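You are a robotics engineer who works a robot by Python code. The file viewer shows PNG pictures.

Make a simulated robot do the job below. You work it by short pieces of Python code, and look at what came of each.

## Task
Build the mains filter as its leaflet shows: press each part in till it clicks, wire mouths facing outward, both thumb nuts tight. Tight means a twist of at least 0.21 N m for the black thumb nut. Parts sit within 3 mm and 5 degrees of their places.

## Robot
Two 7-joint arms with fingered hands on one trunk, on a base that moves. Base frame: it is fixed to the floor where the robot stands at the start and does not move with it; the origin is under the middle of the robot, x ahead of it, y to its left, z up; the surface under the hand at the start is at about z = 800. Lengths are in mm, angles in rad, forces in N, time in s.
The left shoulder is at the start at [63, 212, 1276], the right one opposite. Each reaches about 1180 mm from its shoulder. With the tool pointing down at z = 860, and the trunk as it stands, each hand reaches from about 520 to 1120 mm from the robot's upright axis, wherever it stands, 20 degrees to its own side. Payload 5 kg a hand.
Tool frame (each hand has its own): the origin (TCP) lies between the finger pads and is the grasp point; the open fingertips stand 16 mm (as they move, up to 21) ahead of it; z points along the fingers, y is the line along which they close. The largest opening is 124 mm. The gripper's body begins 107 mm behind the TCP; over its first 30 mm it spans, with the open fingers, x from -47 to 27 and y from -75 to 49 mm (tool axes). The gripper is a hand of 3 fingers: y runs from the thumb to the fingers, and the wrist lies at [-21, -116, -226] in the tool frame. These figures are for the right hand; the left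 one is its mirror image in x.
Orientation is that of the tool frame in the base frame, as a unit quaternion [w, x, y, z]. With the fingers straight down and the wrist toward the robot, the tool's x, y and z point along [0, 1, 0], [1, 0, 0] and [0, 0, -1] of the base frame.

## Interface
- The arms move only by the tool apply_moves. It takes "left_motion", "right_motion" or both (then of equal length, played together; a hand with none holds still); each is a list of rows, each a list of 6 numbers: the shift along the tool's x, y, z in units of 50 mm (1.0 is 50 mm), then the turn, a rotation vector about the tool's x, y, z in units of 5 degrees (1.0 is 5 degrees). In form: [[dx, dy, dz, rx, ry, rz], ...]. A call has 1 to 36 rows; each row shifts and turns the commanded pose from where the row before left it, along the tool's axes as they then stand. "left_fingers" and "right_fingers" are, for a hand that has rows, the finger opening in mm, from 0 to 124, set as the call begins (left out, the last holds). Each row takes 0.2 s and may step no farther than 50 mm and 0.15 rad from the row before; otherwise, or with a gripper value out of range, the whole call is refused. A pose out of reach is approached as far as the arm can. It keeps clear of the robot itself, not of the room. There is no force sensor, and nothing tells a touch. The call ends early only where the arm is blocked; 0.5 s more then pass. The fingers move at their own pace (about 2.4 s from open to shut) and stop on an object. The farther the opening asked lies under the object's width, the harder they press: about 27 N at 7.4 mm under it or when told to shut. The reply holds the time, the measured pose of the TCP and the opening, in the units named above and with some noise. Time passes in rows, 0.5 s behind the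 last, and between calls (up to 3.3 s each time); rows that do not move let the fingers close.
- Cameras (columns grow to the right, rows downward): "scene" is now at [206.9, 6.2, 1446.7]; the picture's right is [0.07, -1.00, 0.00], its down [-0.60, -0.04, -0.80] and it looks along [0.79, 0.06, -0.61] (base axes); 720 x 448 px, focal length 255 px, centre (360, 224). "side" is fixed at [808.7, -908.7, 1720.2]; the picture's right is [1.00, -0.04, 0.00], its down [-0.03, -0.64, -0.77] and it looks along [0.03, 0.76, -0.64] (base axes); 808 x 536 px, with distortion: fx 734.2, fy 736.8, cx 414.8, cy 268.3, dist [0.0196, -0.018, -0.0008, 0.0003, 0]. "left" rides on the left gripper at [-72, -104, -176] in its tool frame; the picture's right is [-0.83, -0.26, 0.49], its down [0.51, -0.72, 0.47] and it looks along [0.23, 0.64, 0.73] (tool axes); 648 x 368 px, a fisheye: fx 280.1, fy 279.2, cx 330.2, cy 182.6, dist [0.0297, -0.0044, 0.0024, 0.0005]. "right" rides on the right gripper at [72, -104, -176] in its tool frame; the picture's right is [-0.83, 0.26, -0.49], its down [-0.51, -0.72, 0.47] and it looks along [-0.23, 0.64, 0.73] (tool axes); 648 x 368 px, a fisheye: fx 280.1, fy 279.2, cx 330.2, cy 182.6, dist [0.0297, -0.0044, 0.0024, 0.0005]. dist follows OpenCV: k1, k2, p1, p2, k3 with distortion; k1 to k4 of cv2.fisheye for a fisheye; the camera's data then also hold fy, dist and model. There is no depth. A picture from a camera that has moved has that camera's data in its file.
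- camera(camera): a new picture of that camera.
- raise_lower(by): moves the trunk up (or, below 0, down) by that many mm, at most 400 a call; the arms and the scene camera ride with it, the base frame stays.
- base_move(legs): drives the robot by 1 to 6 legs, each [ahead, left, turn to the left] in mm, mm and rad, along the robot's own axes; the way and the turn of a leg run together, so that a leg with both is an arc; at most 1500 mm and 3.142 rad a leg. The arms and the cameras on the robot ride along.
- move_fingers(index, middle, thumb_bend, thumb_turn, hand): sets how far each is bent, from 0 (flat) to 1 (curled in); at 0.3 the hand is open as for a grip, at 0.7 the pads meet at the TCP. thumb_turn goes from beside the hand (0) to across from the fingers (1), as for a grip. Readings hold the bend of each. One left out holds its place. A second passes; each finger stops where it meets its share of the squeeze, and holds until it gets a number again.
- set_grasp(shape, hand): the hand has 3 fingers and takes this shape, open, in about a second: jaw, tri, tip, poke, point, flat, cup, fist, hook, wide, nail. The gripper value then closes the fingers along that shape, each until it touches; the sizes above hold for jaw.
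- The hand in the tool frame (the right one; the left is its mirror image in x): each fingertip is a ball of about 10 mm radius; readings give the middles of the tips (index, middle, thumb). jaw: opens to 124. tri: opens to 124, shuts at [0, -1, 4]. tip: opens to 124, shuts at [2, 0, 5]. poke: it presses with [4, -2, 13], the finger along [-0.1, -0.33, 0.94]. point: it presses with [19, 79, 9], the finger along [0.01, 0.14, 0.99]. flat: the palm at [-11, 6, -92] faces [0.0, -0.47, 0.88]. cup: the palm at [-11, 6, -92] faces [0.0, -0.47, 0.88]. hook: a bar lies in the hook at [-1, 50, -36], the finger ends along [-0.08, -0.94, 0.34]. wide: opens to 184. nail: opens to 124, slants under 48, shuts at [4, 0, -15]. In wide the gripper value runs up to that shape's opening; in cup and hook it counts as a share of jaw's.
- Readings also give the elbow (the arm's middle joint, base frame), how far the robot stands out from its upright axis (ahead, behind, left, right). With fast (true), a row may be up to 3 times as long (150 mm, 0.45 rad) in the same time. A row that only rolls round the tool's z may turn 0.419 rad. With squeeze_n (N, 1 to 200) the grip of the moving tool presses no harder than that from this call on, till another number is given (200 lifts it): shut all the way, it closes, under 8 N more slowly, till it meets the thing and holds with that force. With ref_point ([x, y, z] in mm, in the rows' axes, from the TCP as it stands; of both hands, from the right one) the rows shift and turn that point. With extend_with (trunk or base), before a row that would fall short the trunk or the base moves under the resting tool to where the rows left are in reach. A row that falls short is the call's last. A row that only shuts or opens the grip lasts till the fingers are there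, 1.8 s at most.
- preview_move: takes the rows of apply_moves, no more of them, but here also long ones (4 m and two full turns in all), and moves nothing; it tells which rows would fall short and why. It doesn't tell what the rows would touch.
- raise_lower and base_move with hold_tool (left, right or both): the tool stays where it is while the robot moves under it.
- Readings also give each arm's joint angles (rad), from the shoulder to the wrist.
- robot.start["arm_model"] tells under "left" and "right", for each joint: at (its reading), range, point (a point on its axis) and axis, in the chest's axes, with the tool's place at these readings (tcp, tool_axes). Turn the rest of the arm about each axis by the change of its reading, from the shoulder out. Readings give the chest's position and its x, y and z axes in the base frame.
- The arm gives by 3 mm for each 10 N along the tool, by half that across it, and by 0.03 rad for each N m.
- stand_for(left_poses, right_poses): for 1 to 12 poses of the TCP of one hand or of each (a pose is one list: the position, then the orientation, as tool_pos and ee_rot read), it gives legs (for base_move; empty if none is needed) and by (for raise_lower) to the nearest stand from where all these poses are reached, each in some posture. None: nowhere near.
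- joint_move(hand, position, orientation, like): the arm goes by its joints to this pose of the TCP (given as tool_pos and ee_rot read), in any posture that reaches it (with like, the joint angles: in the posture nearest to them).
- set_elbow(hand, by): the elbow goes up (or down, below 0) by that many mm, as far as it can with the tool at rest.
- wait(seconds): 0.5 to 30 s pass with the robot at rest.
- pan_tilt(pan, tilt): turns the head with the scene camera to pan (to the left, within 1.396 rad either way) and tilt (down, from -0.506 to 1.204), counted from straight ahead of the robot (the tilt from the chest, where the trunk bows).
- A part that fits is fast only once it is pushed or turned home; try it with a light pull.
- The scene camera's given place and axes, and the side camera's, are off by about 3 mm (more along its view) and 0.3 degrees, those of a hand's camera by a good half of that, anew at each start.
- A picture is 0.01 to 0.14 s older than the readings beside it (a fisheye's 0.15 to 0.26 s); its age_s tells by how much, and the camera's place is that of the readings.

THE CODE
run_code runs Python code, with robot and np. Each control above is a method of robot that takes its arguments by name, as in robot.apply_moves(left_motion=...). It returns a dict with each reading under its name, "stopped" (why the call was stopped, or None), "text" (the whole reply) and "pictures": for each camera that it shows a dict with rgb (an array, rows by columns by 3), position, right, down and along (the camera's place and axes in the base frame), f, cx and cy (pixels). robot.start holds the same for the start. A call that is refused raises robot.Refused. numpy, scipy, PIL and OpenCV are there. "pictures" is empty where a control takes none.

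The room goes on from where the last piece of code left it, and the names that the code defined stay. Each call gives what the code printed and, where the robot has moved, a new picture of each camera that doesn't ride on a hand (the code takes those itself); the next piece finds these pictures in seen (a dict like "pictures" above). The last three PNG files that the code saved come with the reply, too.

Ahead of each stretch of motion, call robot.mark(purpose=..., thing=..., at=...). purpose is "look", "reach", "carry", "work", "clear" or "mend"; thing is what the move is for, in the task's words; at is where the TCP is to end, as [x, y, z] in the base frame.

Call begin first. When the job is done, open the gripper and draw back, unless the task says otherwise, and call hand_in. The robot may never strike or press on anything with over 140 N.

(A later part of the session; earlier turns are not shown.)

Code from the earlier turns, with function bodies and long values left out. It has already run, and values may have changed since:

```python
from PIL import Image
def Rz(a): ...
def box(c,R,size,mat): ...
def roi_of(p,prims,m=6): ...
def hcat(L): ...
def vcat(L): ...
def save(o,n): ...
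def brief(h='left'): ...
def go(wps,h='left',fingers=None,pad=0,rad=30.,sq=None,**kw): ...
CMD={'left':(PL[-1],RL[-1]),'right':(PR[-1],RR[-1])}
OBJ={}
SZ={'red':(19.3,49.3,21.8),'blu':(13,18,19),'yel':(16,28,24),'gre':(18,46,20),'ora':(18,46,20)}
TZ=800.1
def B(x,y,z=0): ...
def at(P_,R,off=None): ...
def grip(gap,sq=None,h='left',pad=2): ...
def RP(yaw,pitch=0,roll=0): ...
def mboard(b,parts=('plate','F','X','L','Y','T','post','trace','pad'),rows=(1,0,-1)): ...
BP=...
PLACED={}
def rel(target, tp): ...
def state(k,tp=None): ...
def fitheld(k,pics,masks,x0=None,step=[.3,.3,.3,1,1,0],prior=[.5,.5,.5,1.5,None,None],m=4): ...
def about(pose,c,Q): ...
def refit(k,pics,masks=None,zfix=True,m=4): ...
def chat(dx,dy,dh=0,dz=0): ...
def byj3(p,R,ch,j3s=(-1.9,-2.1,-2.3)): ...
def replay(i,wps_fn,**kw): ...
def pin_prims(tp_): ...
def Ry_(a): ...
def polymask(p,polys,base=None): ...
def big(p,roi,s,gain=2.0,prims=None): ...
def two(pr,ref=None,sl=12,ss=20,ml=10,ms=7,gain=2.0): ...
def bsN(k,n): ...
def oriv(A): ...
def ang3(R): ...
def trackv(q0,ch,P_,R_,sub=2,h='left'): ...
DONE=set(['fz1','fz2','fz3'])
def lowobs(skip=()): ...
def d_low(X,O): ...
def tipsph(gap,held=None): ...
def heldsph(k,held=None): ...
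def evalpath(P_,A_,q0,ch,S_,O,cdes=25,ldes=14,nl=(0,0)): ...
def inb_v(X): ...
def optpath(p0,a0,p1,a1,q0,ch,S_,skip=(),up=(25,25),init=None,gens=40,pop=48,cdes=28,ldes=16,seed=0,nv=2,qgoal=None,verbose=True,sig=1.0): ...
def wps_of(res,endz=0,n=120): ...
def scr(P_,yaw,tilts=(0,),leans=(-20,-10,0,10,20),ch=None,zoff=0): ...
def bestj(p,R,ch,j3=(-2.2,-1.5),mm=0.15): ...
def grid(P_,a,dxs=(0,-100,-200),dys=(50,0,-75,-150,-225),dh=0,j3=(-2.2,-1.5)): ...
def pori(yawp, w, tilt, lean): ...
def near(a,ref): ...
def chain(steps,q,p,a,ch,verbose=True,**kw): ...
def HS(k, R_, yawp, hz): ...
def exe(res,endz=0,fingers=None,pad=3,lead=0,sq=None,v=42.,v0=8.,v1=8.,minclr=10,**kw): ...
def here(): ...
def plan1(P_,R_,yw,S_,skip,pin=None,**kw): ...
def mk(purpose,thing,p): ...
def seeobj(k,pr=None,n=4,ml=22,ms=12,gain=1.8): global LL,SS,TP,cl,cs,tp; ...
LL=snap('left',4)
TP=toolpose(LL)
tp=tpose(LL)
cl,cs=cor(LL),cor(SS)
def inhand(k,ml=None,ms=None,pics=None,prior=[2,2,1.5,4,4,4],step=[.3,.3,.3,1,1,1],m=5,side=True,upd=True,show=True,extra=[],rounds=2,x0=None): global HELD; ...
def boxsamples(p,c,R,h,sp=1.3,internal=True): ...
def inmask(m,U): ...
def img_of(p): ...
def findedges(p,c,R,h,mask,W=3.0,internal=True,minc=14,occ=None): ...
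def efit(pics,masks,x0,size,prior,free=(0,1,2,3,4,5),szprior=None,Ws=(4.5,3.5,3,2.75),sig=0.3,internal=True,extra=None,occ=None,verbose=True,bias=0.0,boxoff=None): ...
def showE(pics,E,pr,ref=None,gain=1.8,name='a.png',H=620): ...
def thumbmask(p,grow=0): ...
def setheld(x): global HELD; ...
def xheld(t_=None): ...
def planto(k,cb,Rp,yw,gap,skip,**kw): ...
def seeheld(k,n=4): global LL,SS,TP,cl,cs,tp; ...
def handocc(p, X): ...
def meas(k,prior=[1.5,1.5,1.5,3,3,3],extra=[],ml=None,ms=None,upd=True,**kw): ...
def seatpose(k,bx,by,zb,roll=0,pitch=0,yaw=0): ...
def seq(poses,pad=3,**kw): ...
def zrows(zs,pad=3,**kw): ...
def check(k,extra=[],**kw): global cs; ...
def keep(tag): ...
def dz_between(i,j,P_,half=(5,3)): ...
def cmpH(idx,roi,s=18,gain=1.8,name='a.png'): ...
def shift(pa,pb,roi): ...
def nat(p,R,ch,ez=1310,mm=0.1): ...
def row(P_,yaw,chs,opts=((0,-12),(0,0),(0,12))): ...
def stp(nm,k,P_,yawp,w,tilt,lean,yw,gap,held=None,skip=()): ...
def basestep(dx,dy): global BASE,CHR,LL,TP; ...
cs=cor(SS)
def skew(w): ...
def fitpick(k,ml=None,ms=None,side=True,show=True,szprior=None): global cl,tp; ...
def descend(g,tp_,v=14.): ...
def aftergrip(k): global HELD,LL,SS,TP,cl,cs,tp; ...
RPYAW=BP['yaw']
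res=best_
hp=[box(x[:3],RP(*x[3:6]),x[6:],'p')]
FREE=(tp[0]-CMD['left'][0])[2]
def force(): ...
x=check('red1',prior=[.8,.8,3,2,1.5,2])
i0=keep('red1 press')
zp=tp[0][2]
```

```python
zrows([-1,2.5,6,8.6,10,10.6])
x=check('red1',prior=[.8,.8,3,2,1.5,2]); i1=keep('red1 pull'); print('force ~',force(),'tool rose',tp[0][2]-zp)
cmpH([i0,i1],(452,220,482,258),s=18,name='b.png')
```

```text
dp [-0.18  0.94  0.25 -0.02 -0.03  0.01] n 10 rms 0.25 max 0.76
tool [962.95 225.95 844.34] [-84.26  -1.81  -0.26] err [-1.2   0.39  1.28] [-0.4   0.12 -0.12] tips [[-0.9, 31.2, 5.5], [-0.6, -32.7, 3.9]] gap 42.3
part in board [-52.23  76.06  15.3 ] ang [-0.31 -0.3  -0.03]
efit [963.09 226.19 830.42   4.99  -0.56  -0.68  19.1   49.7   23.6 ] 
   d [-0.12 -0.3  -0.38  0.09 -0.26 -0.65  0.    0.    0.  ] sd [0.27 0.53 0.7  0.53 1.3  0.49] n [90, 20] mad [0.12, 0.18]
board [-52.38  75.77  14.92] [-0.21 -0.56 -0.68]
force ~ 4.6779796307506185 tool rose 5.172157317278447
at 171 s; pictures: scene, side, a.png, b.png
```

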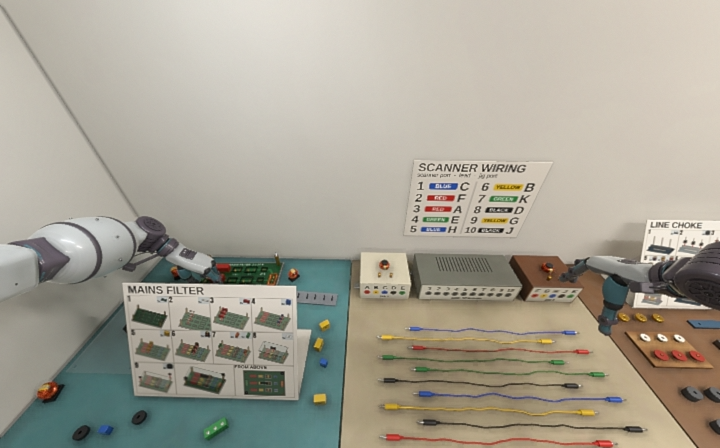

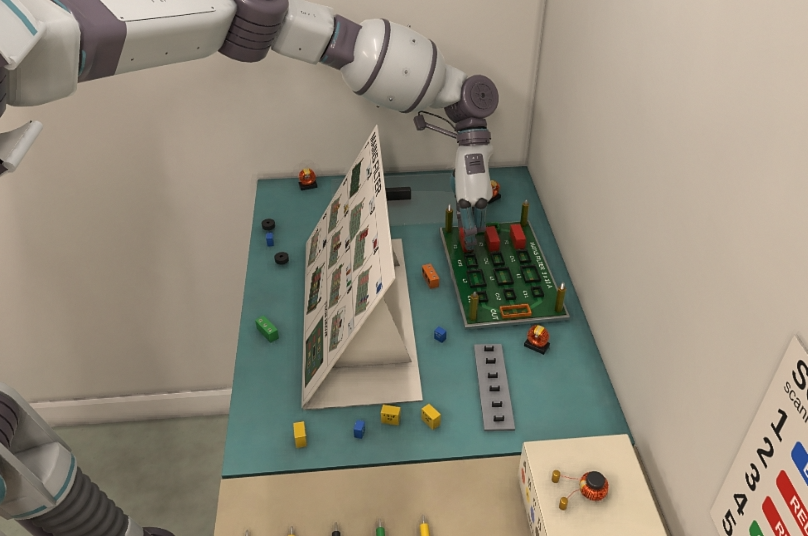

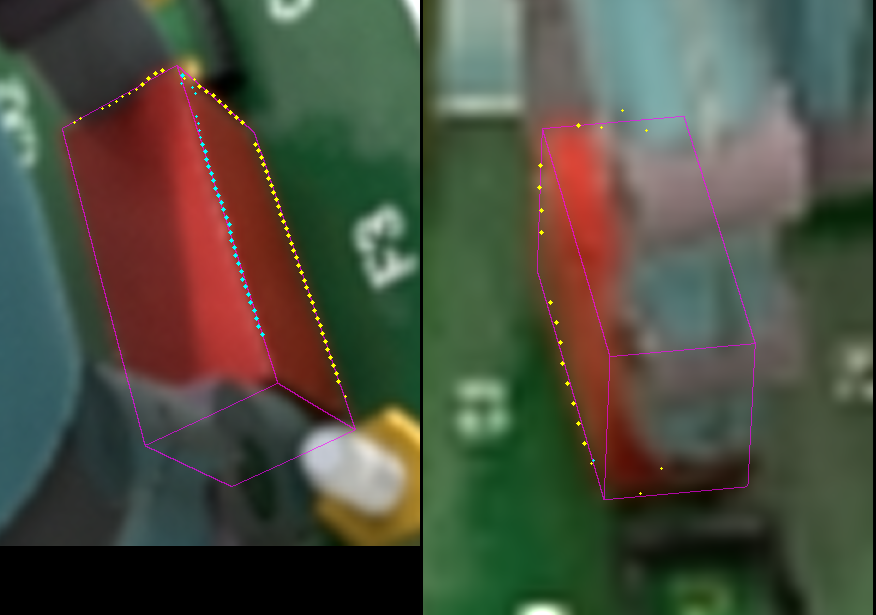

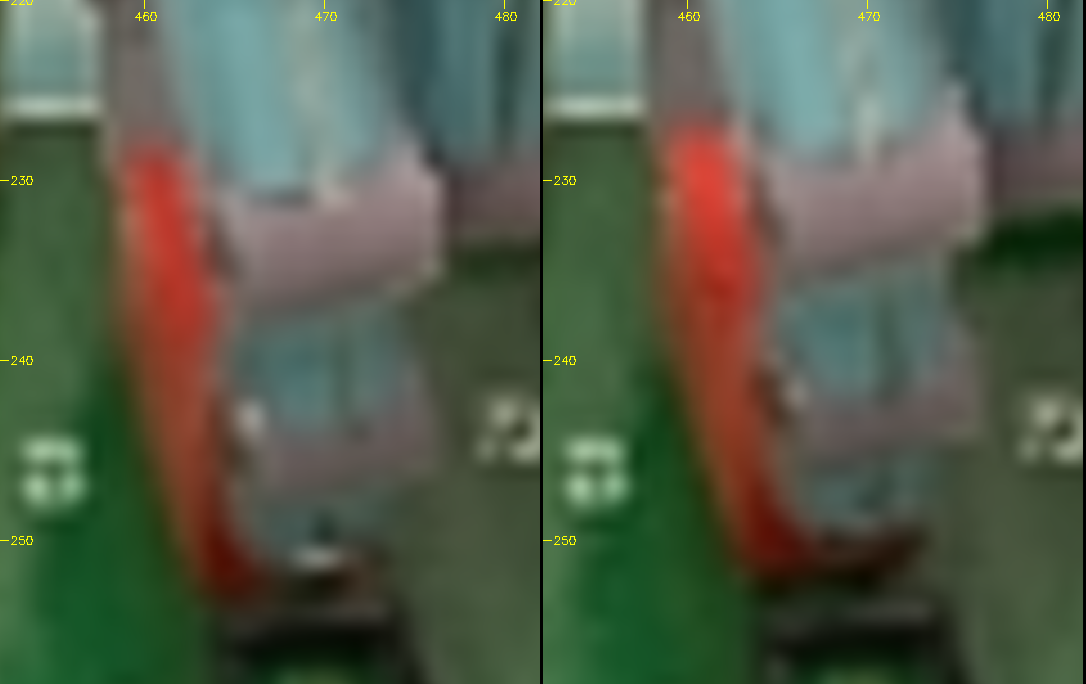

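```python
mk('mend','red fuse cover',CMD['left'][0]+[0,0,-3])
FUP=(tp[0]-CMD['left'][0])[2]
zrows([5,11,16,17.5,15,9,3,-2,-6,-10,-13,-14.5])
x=check('red1',prior=[.8,.8,3,2,1.5,2]); i0=keep('red1 press2'); print('force ~',force()); zp=tp[0][2]
```

```text
dp [ 1.23  0.84 -1.14 -0.02 -0.04  0.01] n 10 rms 0.22 max 0.42
tool [963.4  225.44 837.86] [-84.07  -1.89  -0.38] err [-0.75 -0.11  9.29] [-0.2   0.04 -0.25] tips [[-1.5, 29.6, 5.4], [-0.7, -32.9, 3.3]] gap 44.6
part in board [-51.8   75.49   8.81] ang [-0.1  -0.38 -0.15]
efit [963.79 225.87 825.85   5.02  -0.31  -0.99  19.1   49.7   23.6 ] 
   d [ 0.1  -0.1   1.54 -0.08  0.07 -0.84  0.    0.    0.  ] sd [0.32 0.59 0.81 0.55 1.33 0.5 ] n [94, 16] mad [0.08, 0.28]
board [-51.71  75.38  10.35] [-0.19 -0.31 -0.99]
force ~ 31.387451139474177
at 174 s; pictures: scene, side, a.png
```

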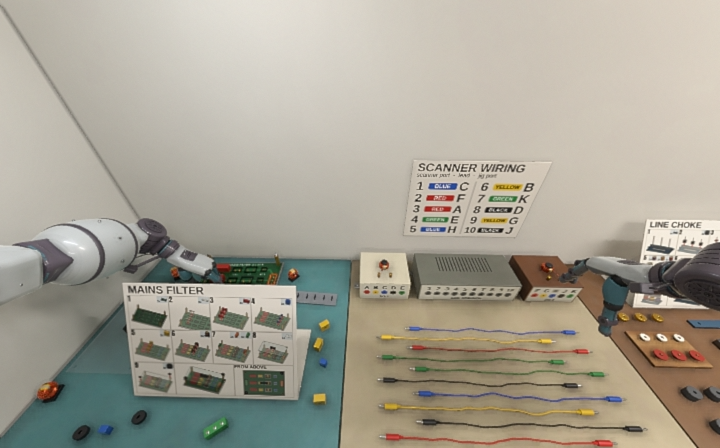

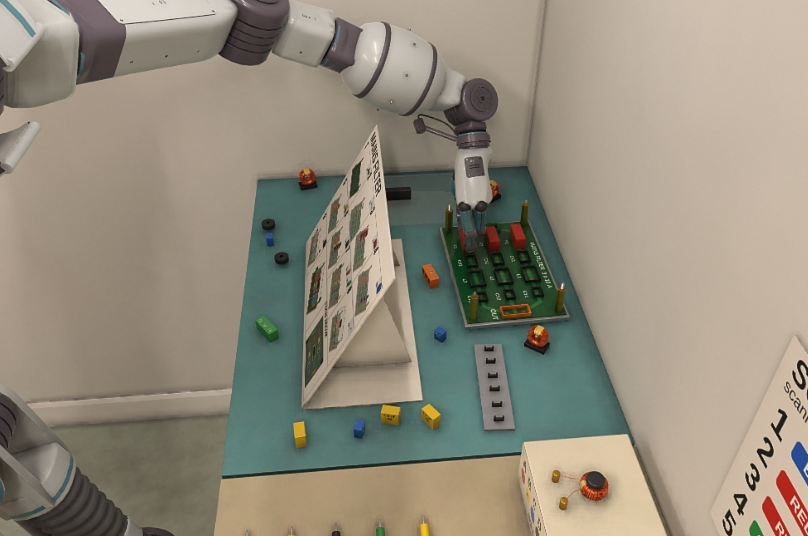

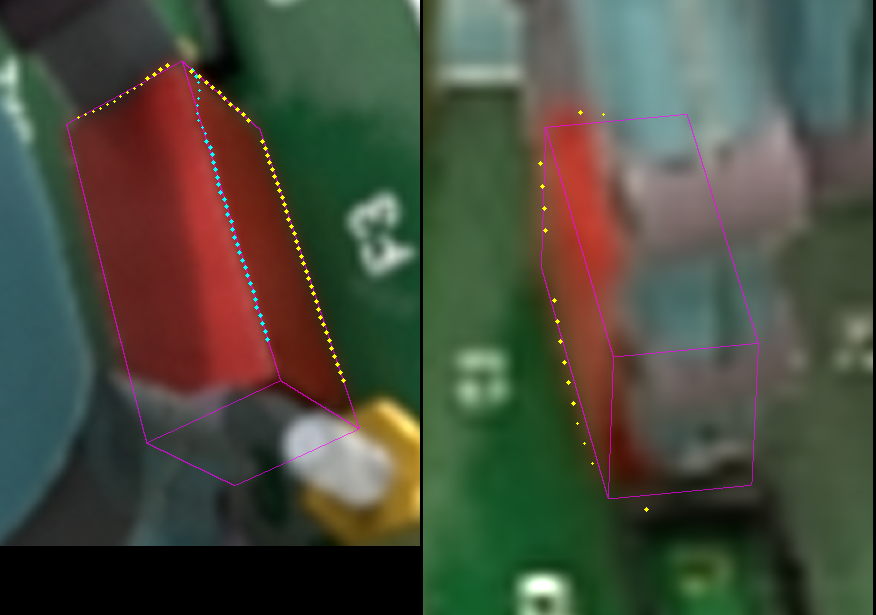

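```python
zrows([3.5,7,9.8,11.2,11.6])
x=check('red1',prior=[.8,.8,3,2,1.5,2]); i1=keep('red1 pull2'); print('force ~',((tp[0]-CMD['left'][0])[2]-FUP)/0.3,'tool rose',tp[0][2]-zp)
cmpH([i0,i1],(452,220,482,258),s=18,name='b.png')
```

```text
dp [ 0.34  0.37 -0.17 -0.03 -0.03  0.01] n 10 rms 0.24 max 0.49
tool [963.39 225.7  839.44] [-84.22  -1.92  -0.2 ] err [-0.76  0.15 -0.72] [-0.36  0.01 -0.06] tips [[-1.5, 29.6, 5.4], [0.4, -32.9, 4.2]] gap 43.2
part in board [-51.83  75.75  10.4 ] ang [-0.27 -0.41  0.03]
efit [963.57 226.22 826.35   4.96  -0.35  -1.13  19.1   49.7   23.6 ] 
   d [-0.07 -0.    0.45  0.03  0.05 -1.16  0.    0.    0.  ] sd [0.31 0.56 0.79 0.54 1.33 0.47] n [96, 20] mad [0.07, 0.34]
board [-51.9   75.75  10.85] [-0.24 -0.35 -1.13]
force ~ -6.670036041837572 tool rose 1.586147734831684
at 176 s; pictures: scene, side, a.png, b.png
```

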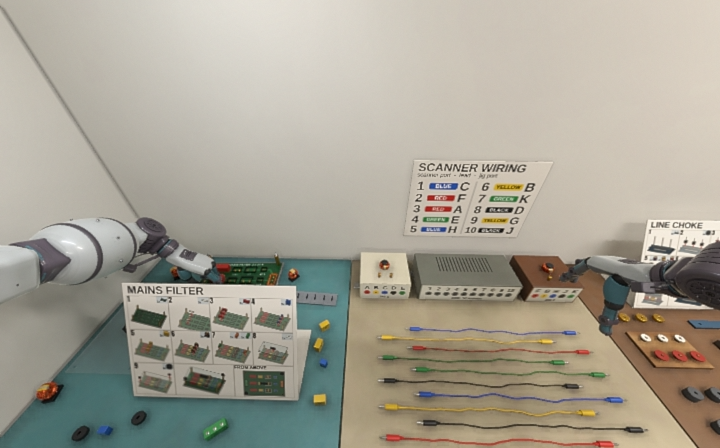

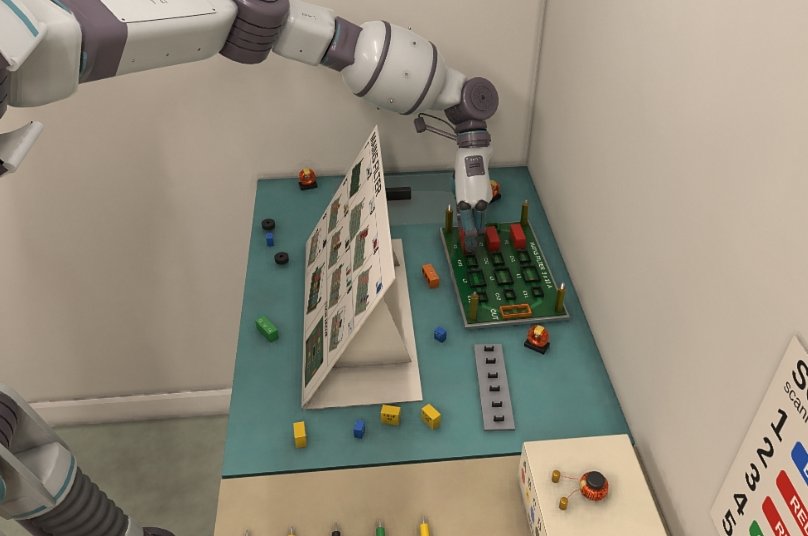

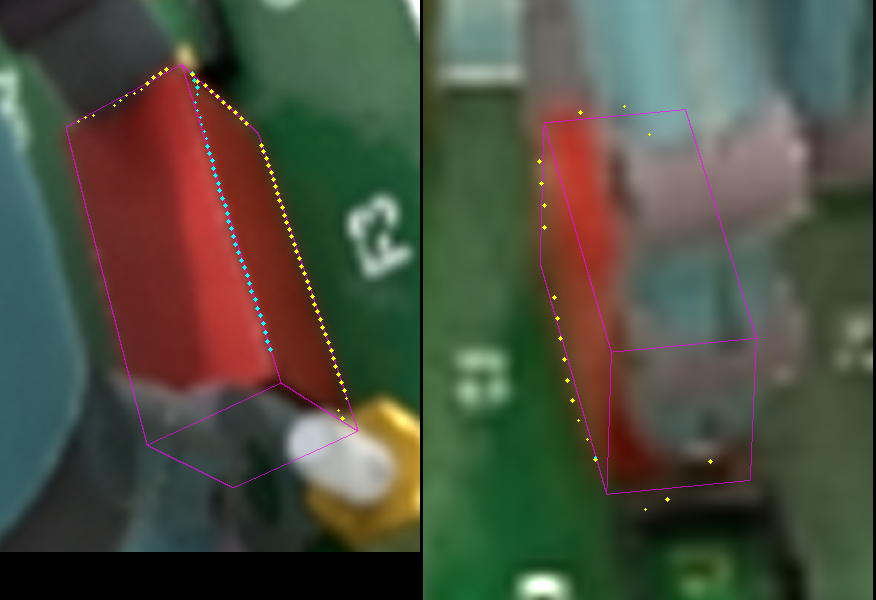

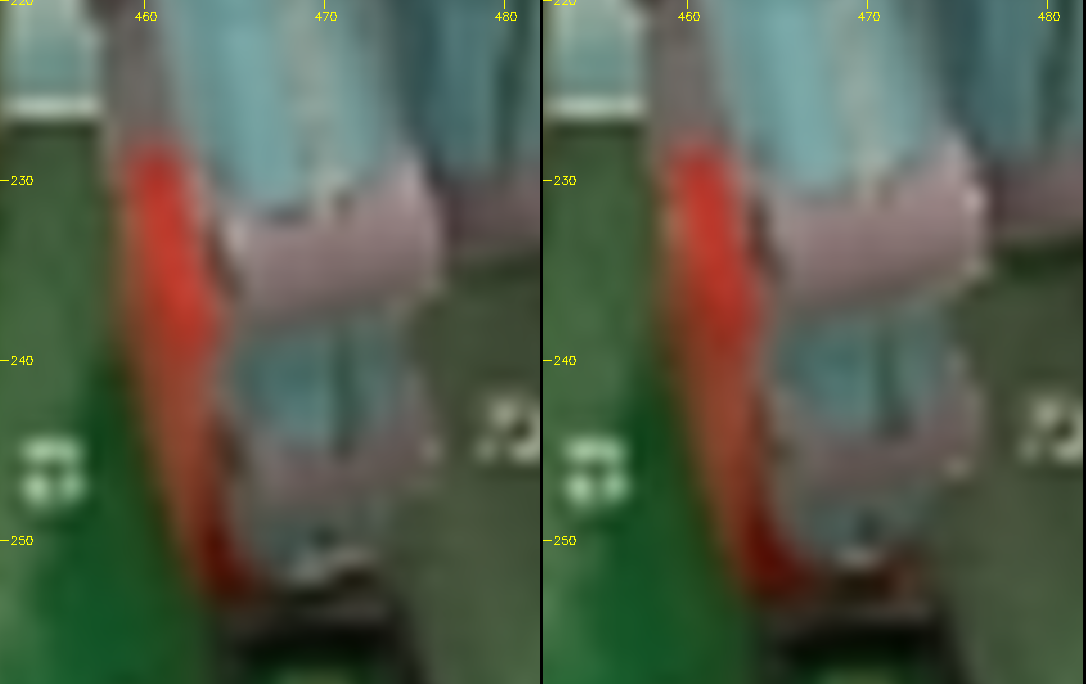

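```python
zp=tp[0][2]; zrows([0.35,0.7])
x=check('red1',prior=[.8,.8,3,2,1.5,2]); i2=keep('red1 pull3'); print('force ~',((tp[0]-CMD['left'][0])[2]-FUP)/0.3,'tool rose',tp[0][2]-zp)
```

```text
dp [ 0.32  0.4  -0.15 -0.03 -0.03  0.01] n 10 rms 0.26 max 0.53
tool [963.34 225.73 839.45] [-84.21  -1.92  -0.18] err [-0.81  0.17 -1.41] [-0.34  0.01 -0.04] tips [[-1.5, 29.6, 5.4], [0.4, -32.9, 4.2]] gap 43.2
part in board [-51.89  75.78  10.41] ang [-0.25 -0.41  0.05]
efit [963.54 226.25 826.5    4.89  -0.34  -0.95  19.1   49.7   23.6 ] 
   d [-0.04 -0.    0.59 -0.06  0.07 -1.    0.    0.    0.  ] sd [0.33 0.59 0.83 0.54 1.34 0.48] n [97, 19] mad [0.11, 0.3]
board [-51.92  75.78  11.  ] [-0.32 -0.34 -0.95]
force ~ -8.97556081254038 tool rose 0.008342568789203142
at 177 s; pictures: scene, side, a.png
```

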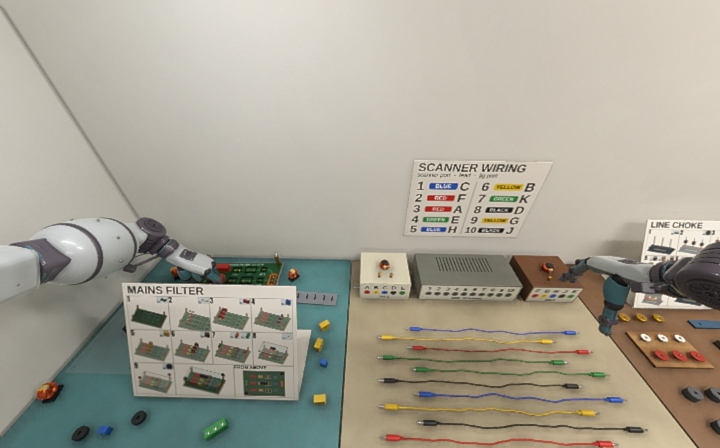

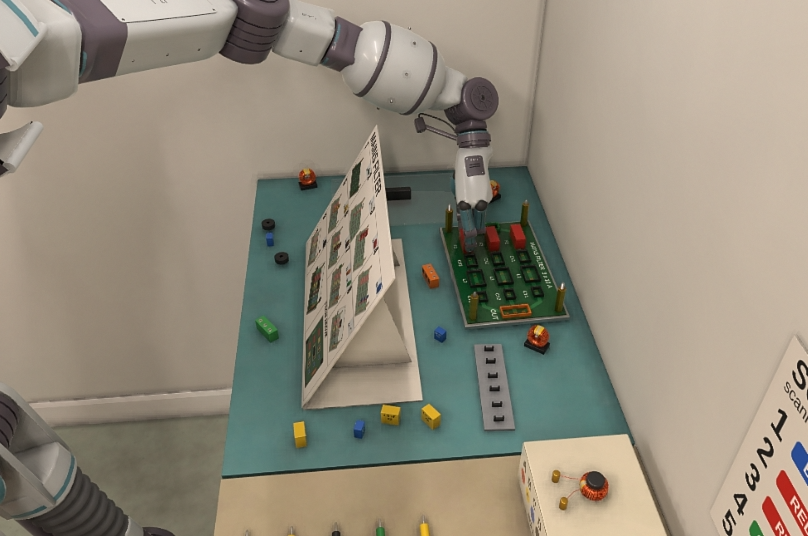

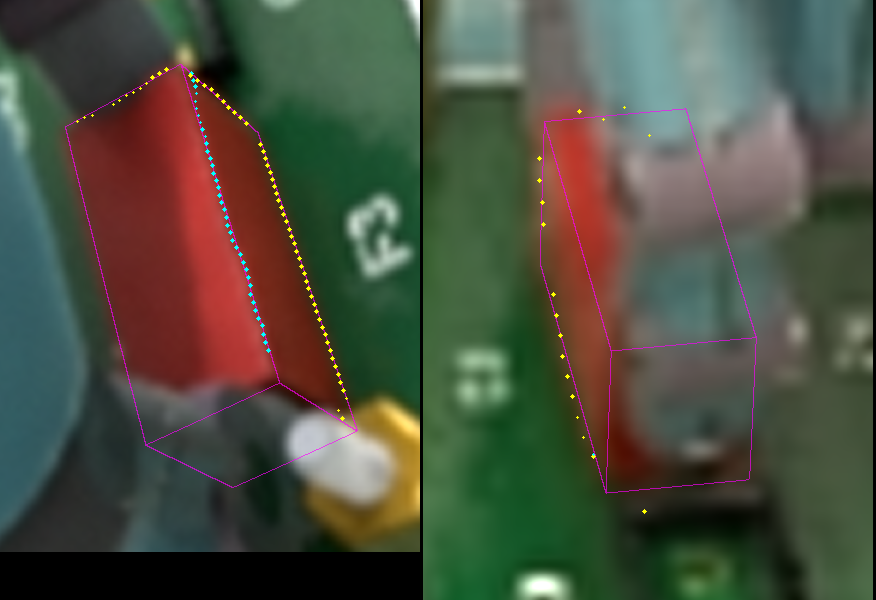

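```python
PLACED['F3']=[box(B(-52,76,11.8),Rz(BP['yaw']),SZ['red'],'red')]; DONE.add('red1')
q0,p0,a0,ch=here(); by=BP['yaw']
def PK(k,d,w,tilt,lean,yw,gap,h=21.5): o=OBJ[k]; return stp(k,k,np.r_[o['c'][:2],TZ+h],o['yaw']+d,w,tilt,lean,yw,gap)
def PL(nm,k,bx,by_,d,w,tilt,lean,yw,h=21.5): return stp(nm,k,B(bx,by_,h),BP['yaw']+d,w,tilt,lean,yw,w-5,BP['yaw'])
print('A'); rs=chain([PK('blue1',180,13,-1,0,-128,24),PL('CY3','blue1',-52,-79,180,13,0,0,-170),PK('blue2',0,13,-1,-14,-10,24),PL('CY1','blue2',52,-79,0,13,-1,-14,10)],q0,p0,a0,ch,gens=30)
print('B'); rs=chain([PK('blue1',180,13,-2,0,-128,24),PL('CY1','blue1',52,-79,0,13,-2,0,10),PK('blue2',90,18,-2,-14,78,28),PL('CY3','blue2',-52,-79,90,18,-2,-14,98)],q0,p0,a0,ch,gens=30)
```

```text
A
blue1      cost 410 len 306 zmax 873 | clr min 13 end 13 low 13 | margin 0.39 J6max -1.21 | qend [ 1.48  0.9  -1.86  1.38  2.19 -1.24 -2.  ]
CY3        cost 447 len 200 zmax 873 | clr min 13 end 13 low 16 | margin 0.27 J6max -1.24 | qend [ 1.52  0.68 -1.92  0.97  1.99 -1.66 -2.73]
blue2      cost 1218 len 537 zmax 932 | clr min 13 end 31 low 14 | margin 0.19 J6max -0.81 | qend [ 1.26  0.8  -1.95  2.28  0.11 -1.5   1.54]
CY1        cost 816 len 570 zmax 902 | clr min 11 end 11 low 11 | margin 0.19 J6max -0.91 | qend [ 1.5   0.9  -1.89  1.49  0.58 -0.91  1.25]
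B
blue1      cost 414 len 307 zmax 872 | clr min 12 end 12 low 13 | margin 0.39 J6max -1.21 | qend [ 1.47  0.89 -1.86  1.36  2.21 -1.26 -2.01]
CY1        cost 921 len 302 zmax 912 | clr min 12 end 19 low 16 | margin 0.34 J6max -0.45 | qend [ 1.62  0.94 -2.08  1.48  0.7  -0.6   1.38]
blue2      cost 1204 len 541 zmax 890 | clr min 10 end 10 low 18 | margin 0.04 J6max -0.60 | qend [ 1.6   0.4  -2.16  1.93  1.32 -1.75  2.96]
CY3        cost 1072 len 471 zmax 919 | clr min 10 end 32 low 14 | margin 0.04 J6max -1.61 | qend [ 1.66  0.65 -2.17  1.32  1.37 -1.61  2.4 ]
at 177 s; pictures: none, as the robot has not moved
```

```python
o=OBJ['blue1']; R1=pori(o['yaw']+180,13,0,0); PINW=np.array([-1.4,-0.8,4.2]); G=np.r_[o['c'][:2],TZ+21.8]
res=plan1(G+[0,0,24],R1,-128,tipsph(54),('blue1','F3'),pin=PINW,up=(22,4),gens=40); print(res['c'].round(0),res['cl'].round(0))
mk('reach','blue capacitor',G)
exe(res,endz=0,fingers=54,lead=1); YAW=-128
seeobj('blue1'); fitpick('blue1',szprior=0.6)
Image.fromarray(LL['rgb']).resize((1296,736),Image.LANCZOS).save('c.png')
```

```text
cost 356 len 282 zmax 871 | clr min 25 end 28 low 8 | margin 0.39 J6max -1.21 | qend [ 1.51  0.92 -1.86  1.43  2.17 -1.25 -1.96]
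[25. 39. 41. 41. 41. 40. 38. 36. 35. 33. 32. 32. 31. 31. 31. 31. 31. 31. 31. 31. 32. 32. 33. 33. 34. 34. 35. 36. 36. 36. 36. 35. 34. 33. 31. 28.] [ 1.  8.  8.  9. 11. 15. 20. 27. 30. 30. 29. 28. 27. 27. 27. 26. 26. 26. 27. 27. 27. 27. 28. 28. 28. 28. 24. 26. 28. 28. 21. 15. 13. 14. 15. 15.]
rows 10 minclr 28 bulge/leaflet margin 0.40 dq 0.08 pred [ 1.51  0.92 -1.87  1.43  2.17 -1.25 -1.96]
t 181.4 stop None | left [894.0, -13.8, 850.1] gap 53.9 q [ 1.51  0.92 -1.87  1.42  2.17 -1.25 -1.97] E [631.0, 233.4, 1289.3] clr 29 bulge/leaflet chest [308.3, -339.0, 1373.3]
tool [895.45 -15.22 852.32] [-127.77    0.09    0.17] err [-0.53  0.6   0.42] tips [[-1.1, 36.9, 4.6], [0.3, -38.6, 4.0]] gap 53.9
side [895.07 -14.58 811.4   46.91] [0.43 0.56 1.95] hand [897.1  -15.9  811.72  47.25] [0.24 0.67 1.09 2.06] n 50 [12.26 17.66 19.55]
tool corr [-2.03  1.32 -0.32] yaw 47.07321450783398
at 181 s; pictures: scene, side, b.png, a.png, c.png
```

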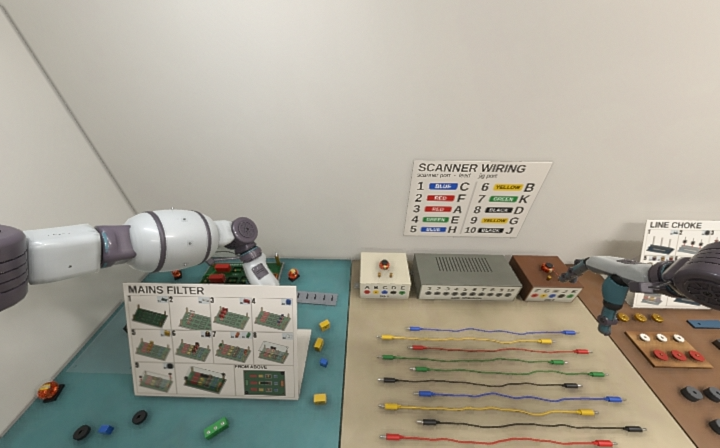

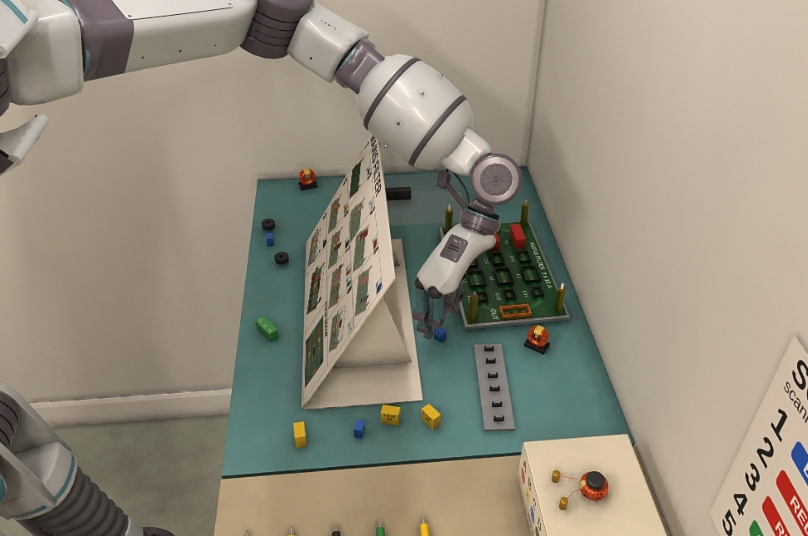

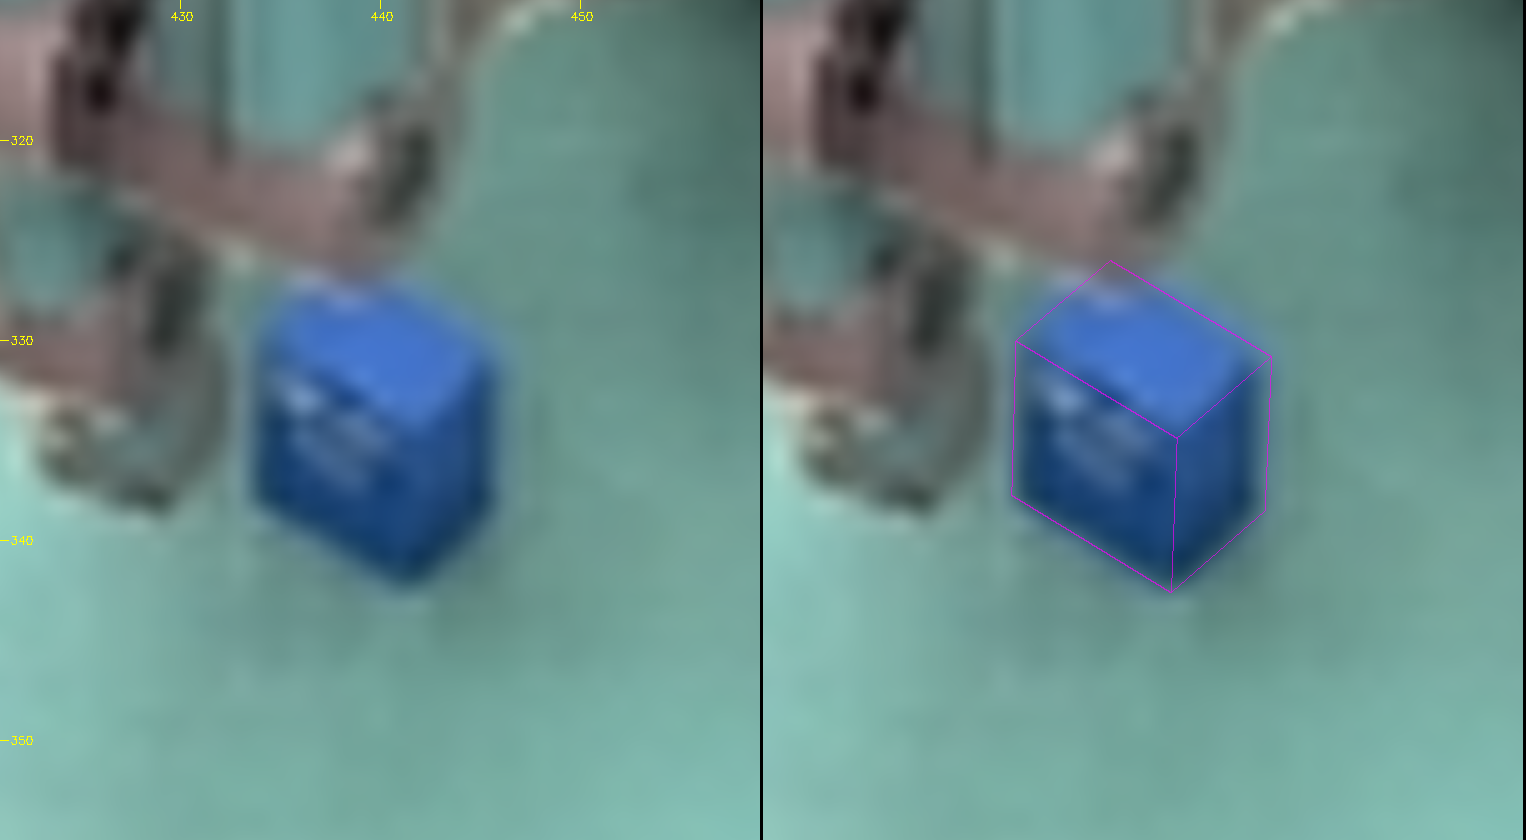

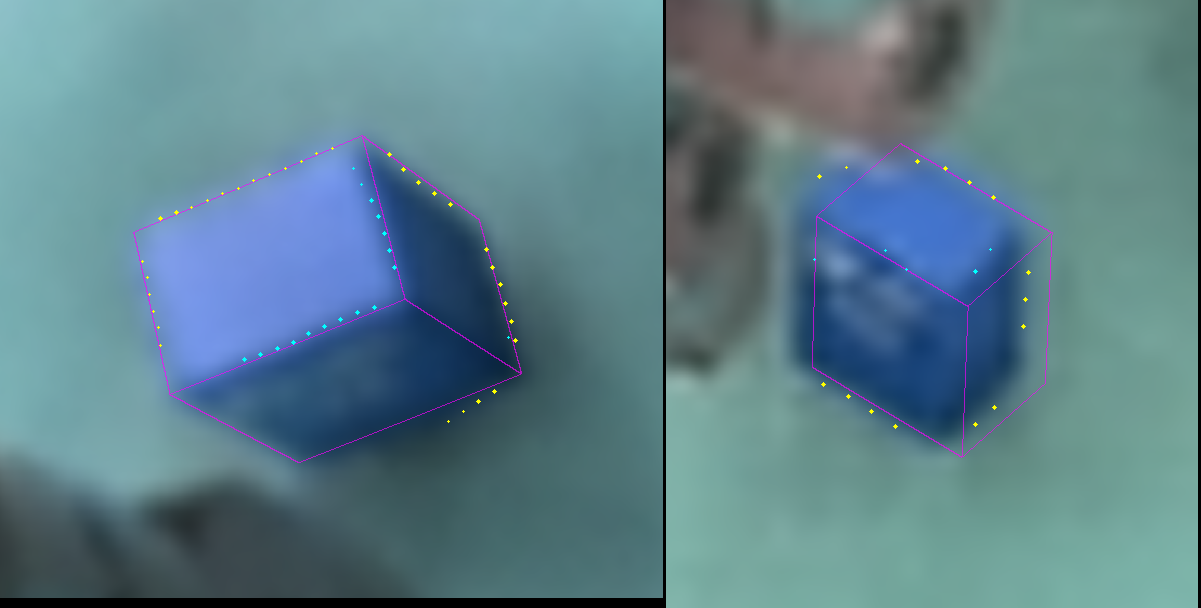

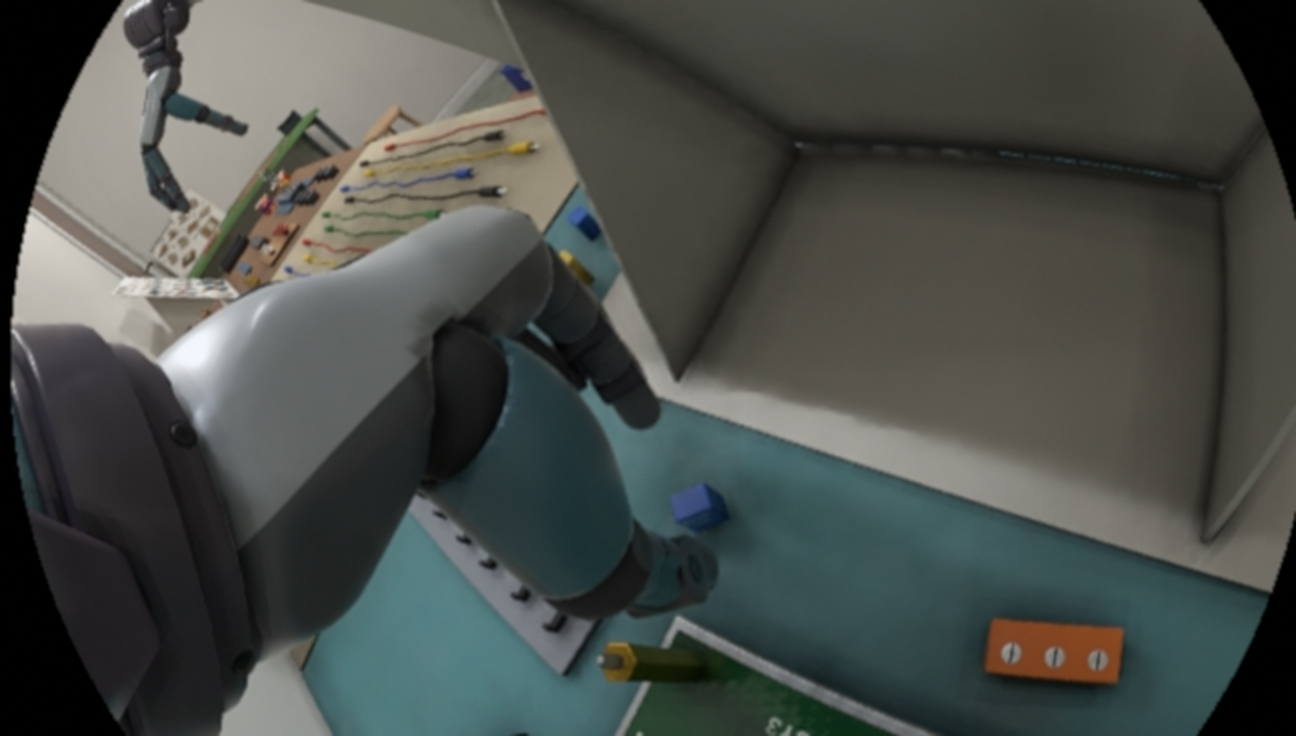

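```python
SZ['blu']=np.array([12.3,17.8,20.0]); tp=TP; fitpick('blue1')
o=OBJ['blue1']; R1=pori(o['yaw']+180,12.3,-0.5,0); g=at(np.r_[o['c'][:2],TZ+21.5],R1,PINW)
def descend(g,tp_,v=14.,fingers=None):
    t=rel(g,tp_); p0,R0=CMD['left']; dz=p0[2]-t[0][2]
    return go([(t[0]+[0,0,dz*0.62],t[1]),t],v=v,v0=6,v1=4,rad=8,fingers=fingers,acc=6 if fingers else 12)
descend(g,tp,fingers=20); grip(0,sq=13,pad=1)
aftergrip('blue1'); x=meas('blue1',prior=[2,2,1.5,4,3,4]); brief()
```

```text
side [895.1  -15.   811.9   47.17] [0.45 0.58 1.96] hand [897.26 -15.73 812.01  47.56] [0.18 0.64 1.08 1.97] n 51 [12.3 17.8 20. ]
tool corr [-2.16  0.73 -0.11] yaw 47.36293150882432
tool [895.47 -15.88 827.68] [-126.57   -0.38   -0.16] vs goal [-0.3   0.57  0.08] tips [[-3.0, 11.8, 5.0], [0.4, -14.4, 3.5]] 8.3
efit [894.19 -14.46 810.79  47.02   0.51   1.75  12.3   17.8   20.  ] 
   d [-0.9   0.53 -1.12 -0.34  0.51  1.75  0.    0.    0.  ] sd [0.17 0.56 0.77 2.67 2.01 2.8 ] n [27, 7] mad [0.1, 0.61]
held [-1.91 -0.49 16.89] board [-142.82 -157.65   -4.72] [41.82  0.51  1.75]
t 184.3 stop None | left [897.6, -16.9, 826.3] gap 8.3 q [ 1.46  0.9  -1.85  1.38  2.18 -1.23 -1.98] E [636.3, 228.8, 1272.5] clr 12 bulge/leaflet chest [308.3, -338.9, 1373.4]
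at 184 s; pictures: scene, side, a.png
```

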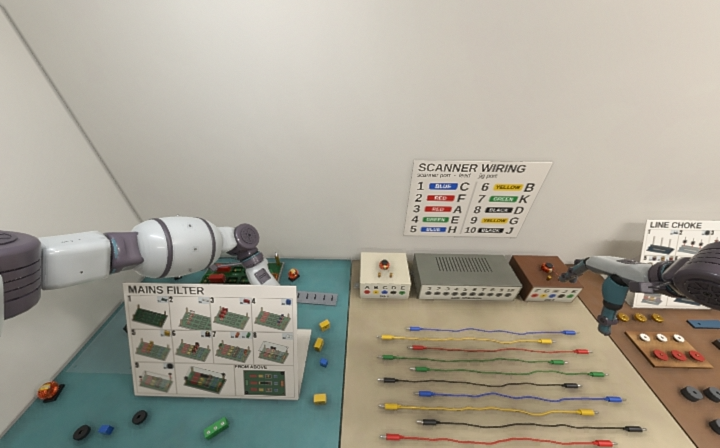

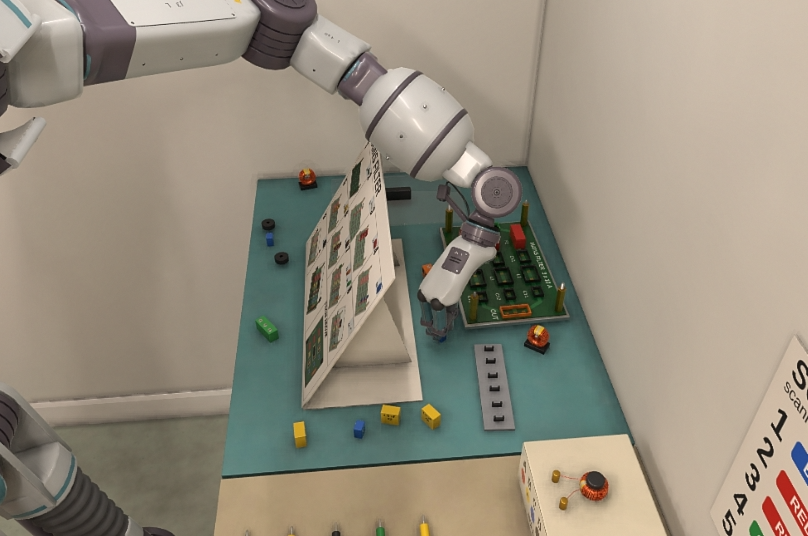

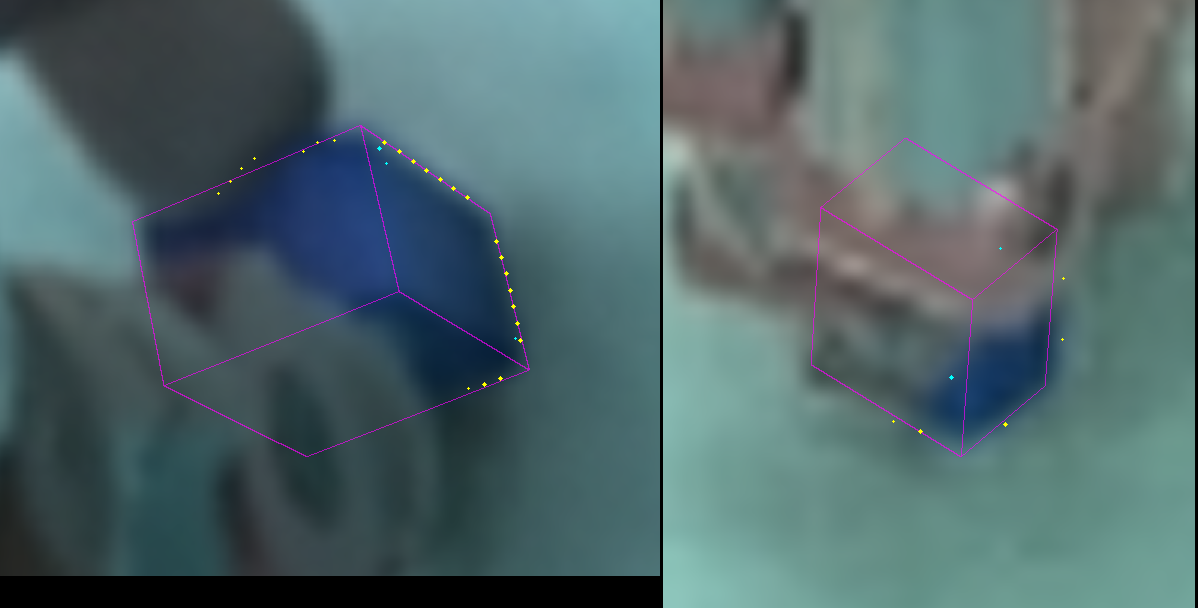

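```python
x,E,sd=efit([cl],[thumbmask(LL)],np.r_[OBJ['blue1']['c'][:2],812.3,OBJ['blue1']['yaw'],0,0],SZ['blu'],[2,2,.3,3,1.5,2]); setheld(x)
res=planto('blue1',B(-52,-79,10),Rz(RPYAW),-170,8,('blue1',),up=(24,22),gens=40); print(res['c'].round(0),res['cl'].round(0))
mk('carry','blue capacitor',res['p1'])
exe(res,endz=13,v0=4,acc=9); YAW=-170
x=check('blue1',prior=[1,1,1,3,2,3],extra=mboard(BP,('Y',),(-1,)))
hp=[box(x[:3],RP(*x[3:6]),x[6:],'p')]+mboard(BP,('Y',),(-1,)); 
save(vcat([hcat([big(cl,roi_of(cl,hp,8),12),big(cl,roi_of(cl,hp,8),12,prims=hp)]),hcat([big(cs,roi_of(cs,hp,7),18),big(cs,roi_of(cs,hp,7),18,prims=hp)])]),'b.png')
```

```text
efit [894.31 -13.56 812.27  47.5    0.49   0.81  12.3   17.8   20.  ] 
   d [-0.79  1.43 -0.03  0.14  0.49  0.81  0.    0.    0.  ] sd [0.17 0.42 0.3  2.3  1.26 1.74] n [28] mad [0.21]
held [-2.35 -1.27 15.39] board [-142.63 -156.76   -3.23] [42.3   0.49  0.81]
hand [976.57  69.72 840.92] [-168.87    0.37   -0.73]
cost 417 len 191 zmax 869 | clr min 12 end 16 low 14 | margin 0.27 J6max -1.23 | qend [ 1.51  0.68 -1.91  0.97  1.99 -1.66 -2.73]
[12. 27. 29. 31. 33. 34. 36. 37. 38. 38. 38. 39. 39. 38. 38. 38. 38. 38. 39. 40. 41. 43. 45. 49. 52. 57. 62. 59. 49. 40. 32. 25. 20. 16. 15. 16.] [ -7.  17.  20.  22.  24.  24.  23.  21.  20.  19.  18.  18.  19.  19.  20.  22.  22.  22.  22.  23.  23.  23.  21.  19.  17.  17.  16.  15.  16.  17.  17.
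  17.  16.  14.  12. -10.]
rows 10 minclr 15 wrist/Bwall margin 0.29 dq 0.14 pred [ 1.53  0.7  -1.9   1.    1.99 -1.67 -2.71]
t 187.2 stop None | left [976.3, 69.9, 854.6] gap 8.0 q [ 1.54  0.69 -1.92  1.    2.   -1.66 -2.72] E [706.2, 154.5, 1278.5] clr 15 wrist/Bwall chest [308.8, -338.9, 1371.2]
dp [-0.43  1.69  0.9   0.06 -0.02  0.04] n 29 rms 0.32 max 1.05
tool [976.77  71.33 854.33] [-169.05    0.35   -0.53] err [0.2  1.61 0.42] [-0.17 -0.02  0.2 ] tips [[-3.0, 11.8, 5.0], [0.4, -14.4, 3.5]] gap 8.0
part in board [-51.66 -77.37  23.42] ang [-0.17  0.19  0.04]
efit [977.13  73.66 838.94   5.23   0.53   1.53  12.3   17.8   20.  ] 
   d [-0.57 -0.09  0.01  0.19  0.34  1.49  0.    0.    0.  ] sd [0.43 0.38 0.72 2.53 1.46 2.5 ] n [32, 11] mad [0.5, 0.32]
board [-52.24 -77.41  23.44] [0.02 0.53 1.53]
at 187 s; pictures: scene, side, a.png, b.png
```

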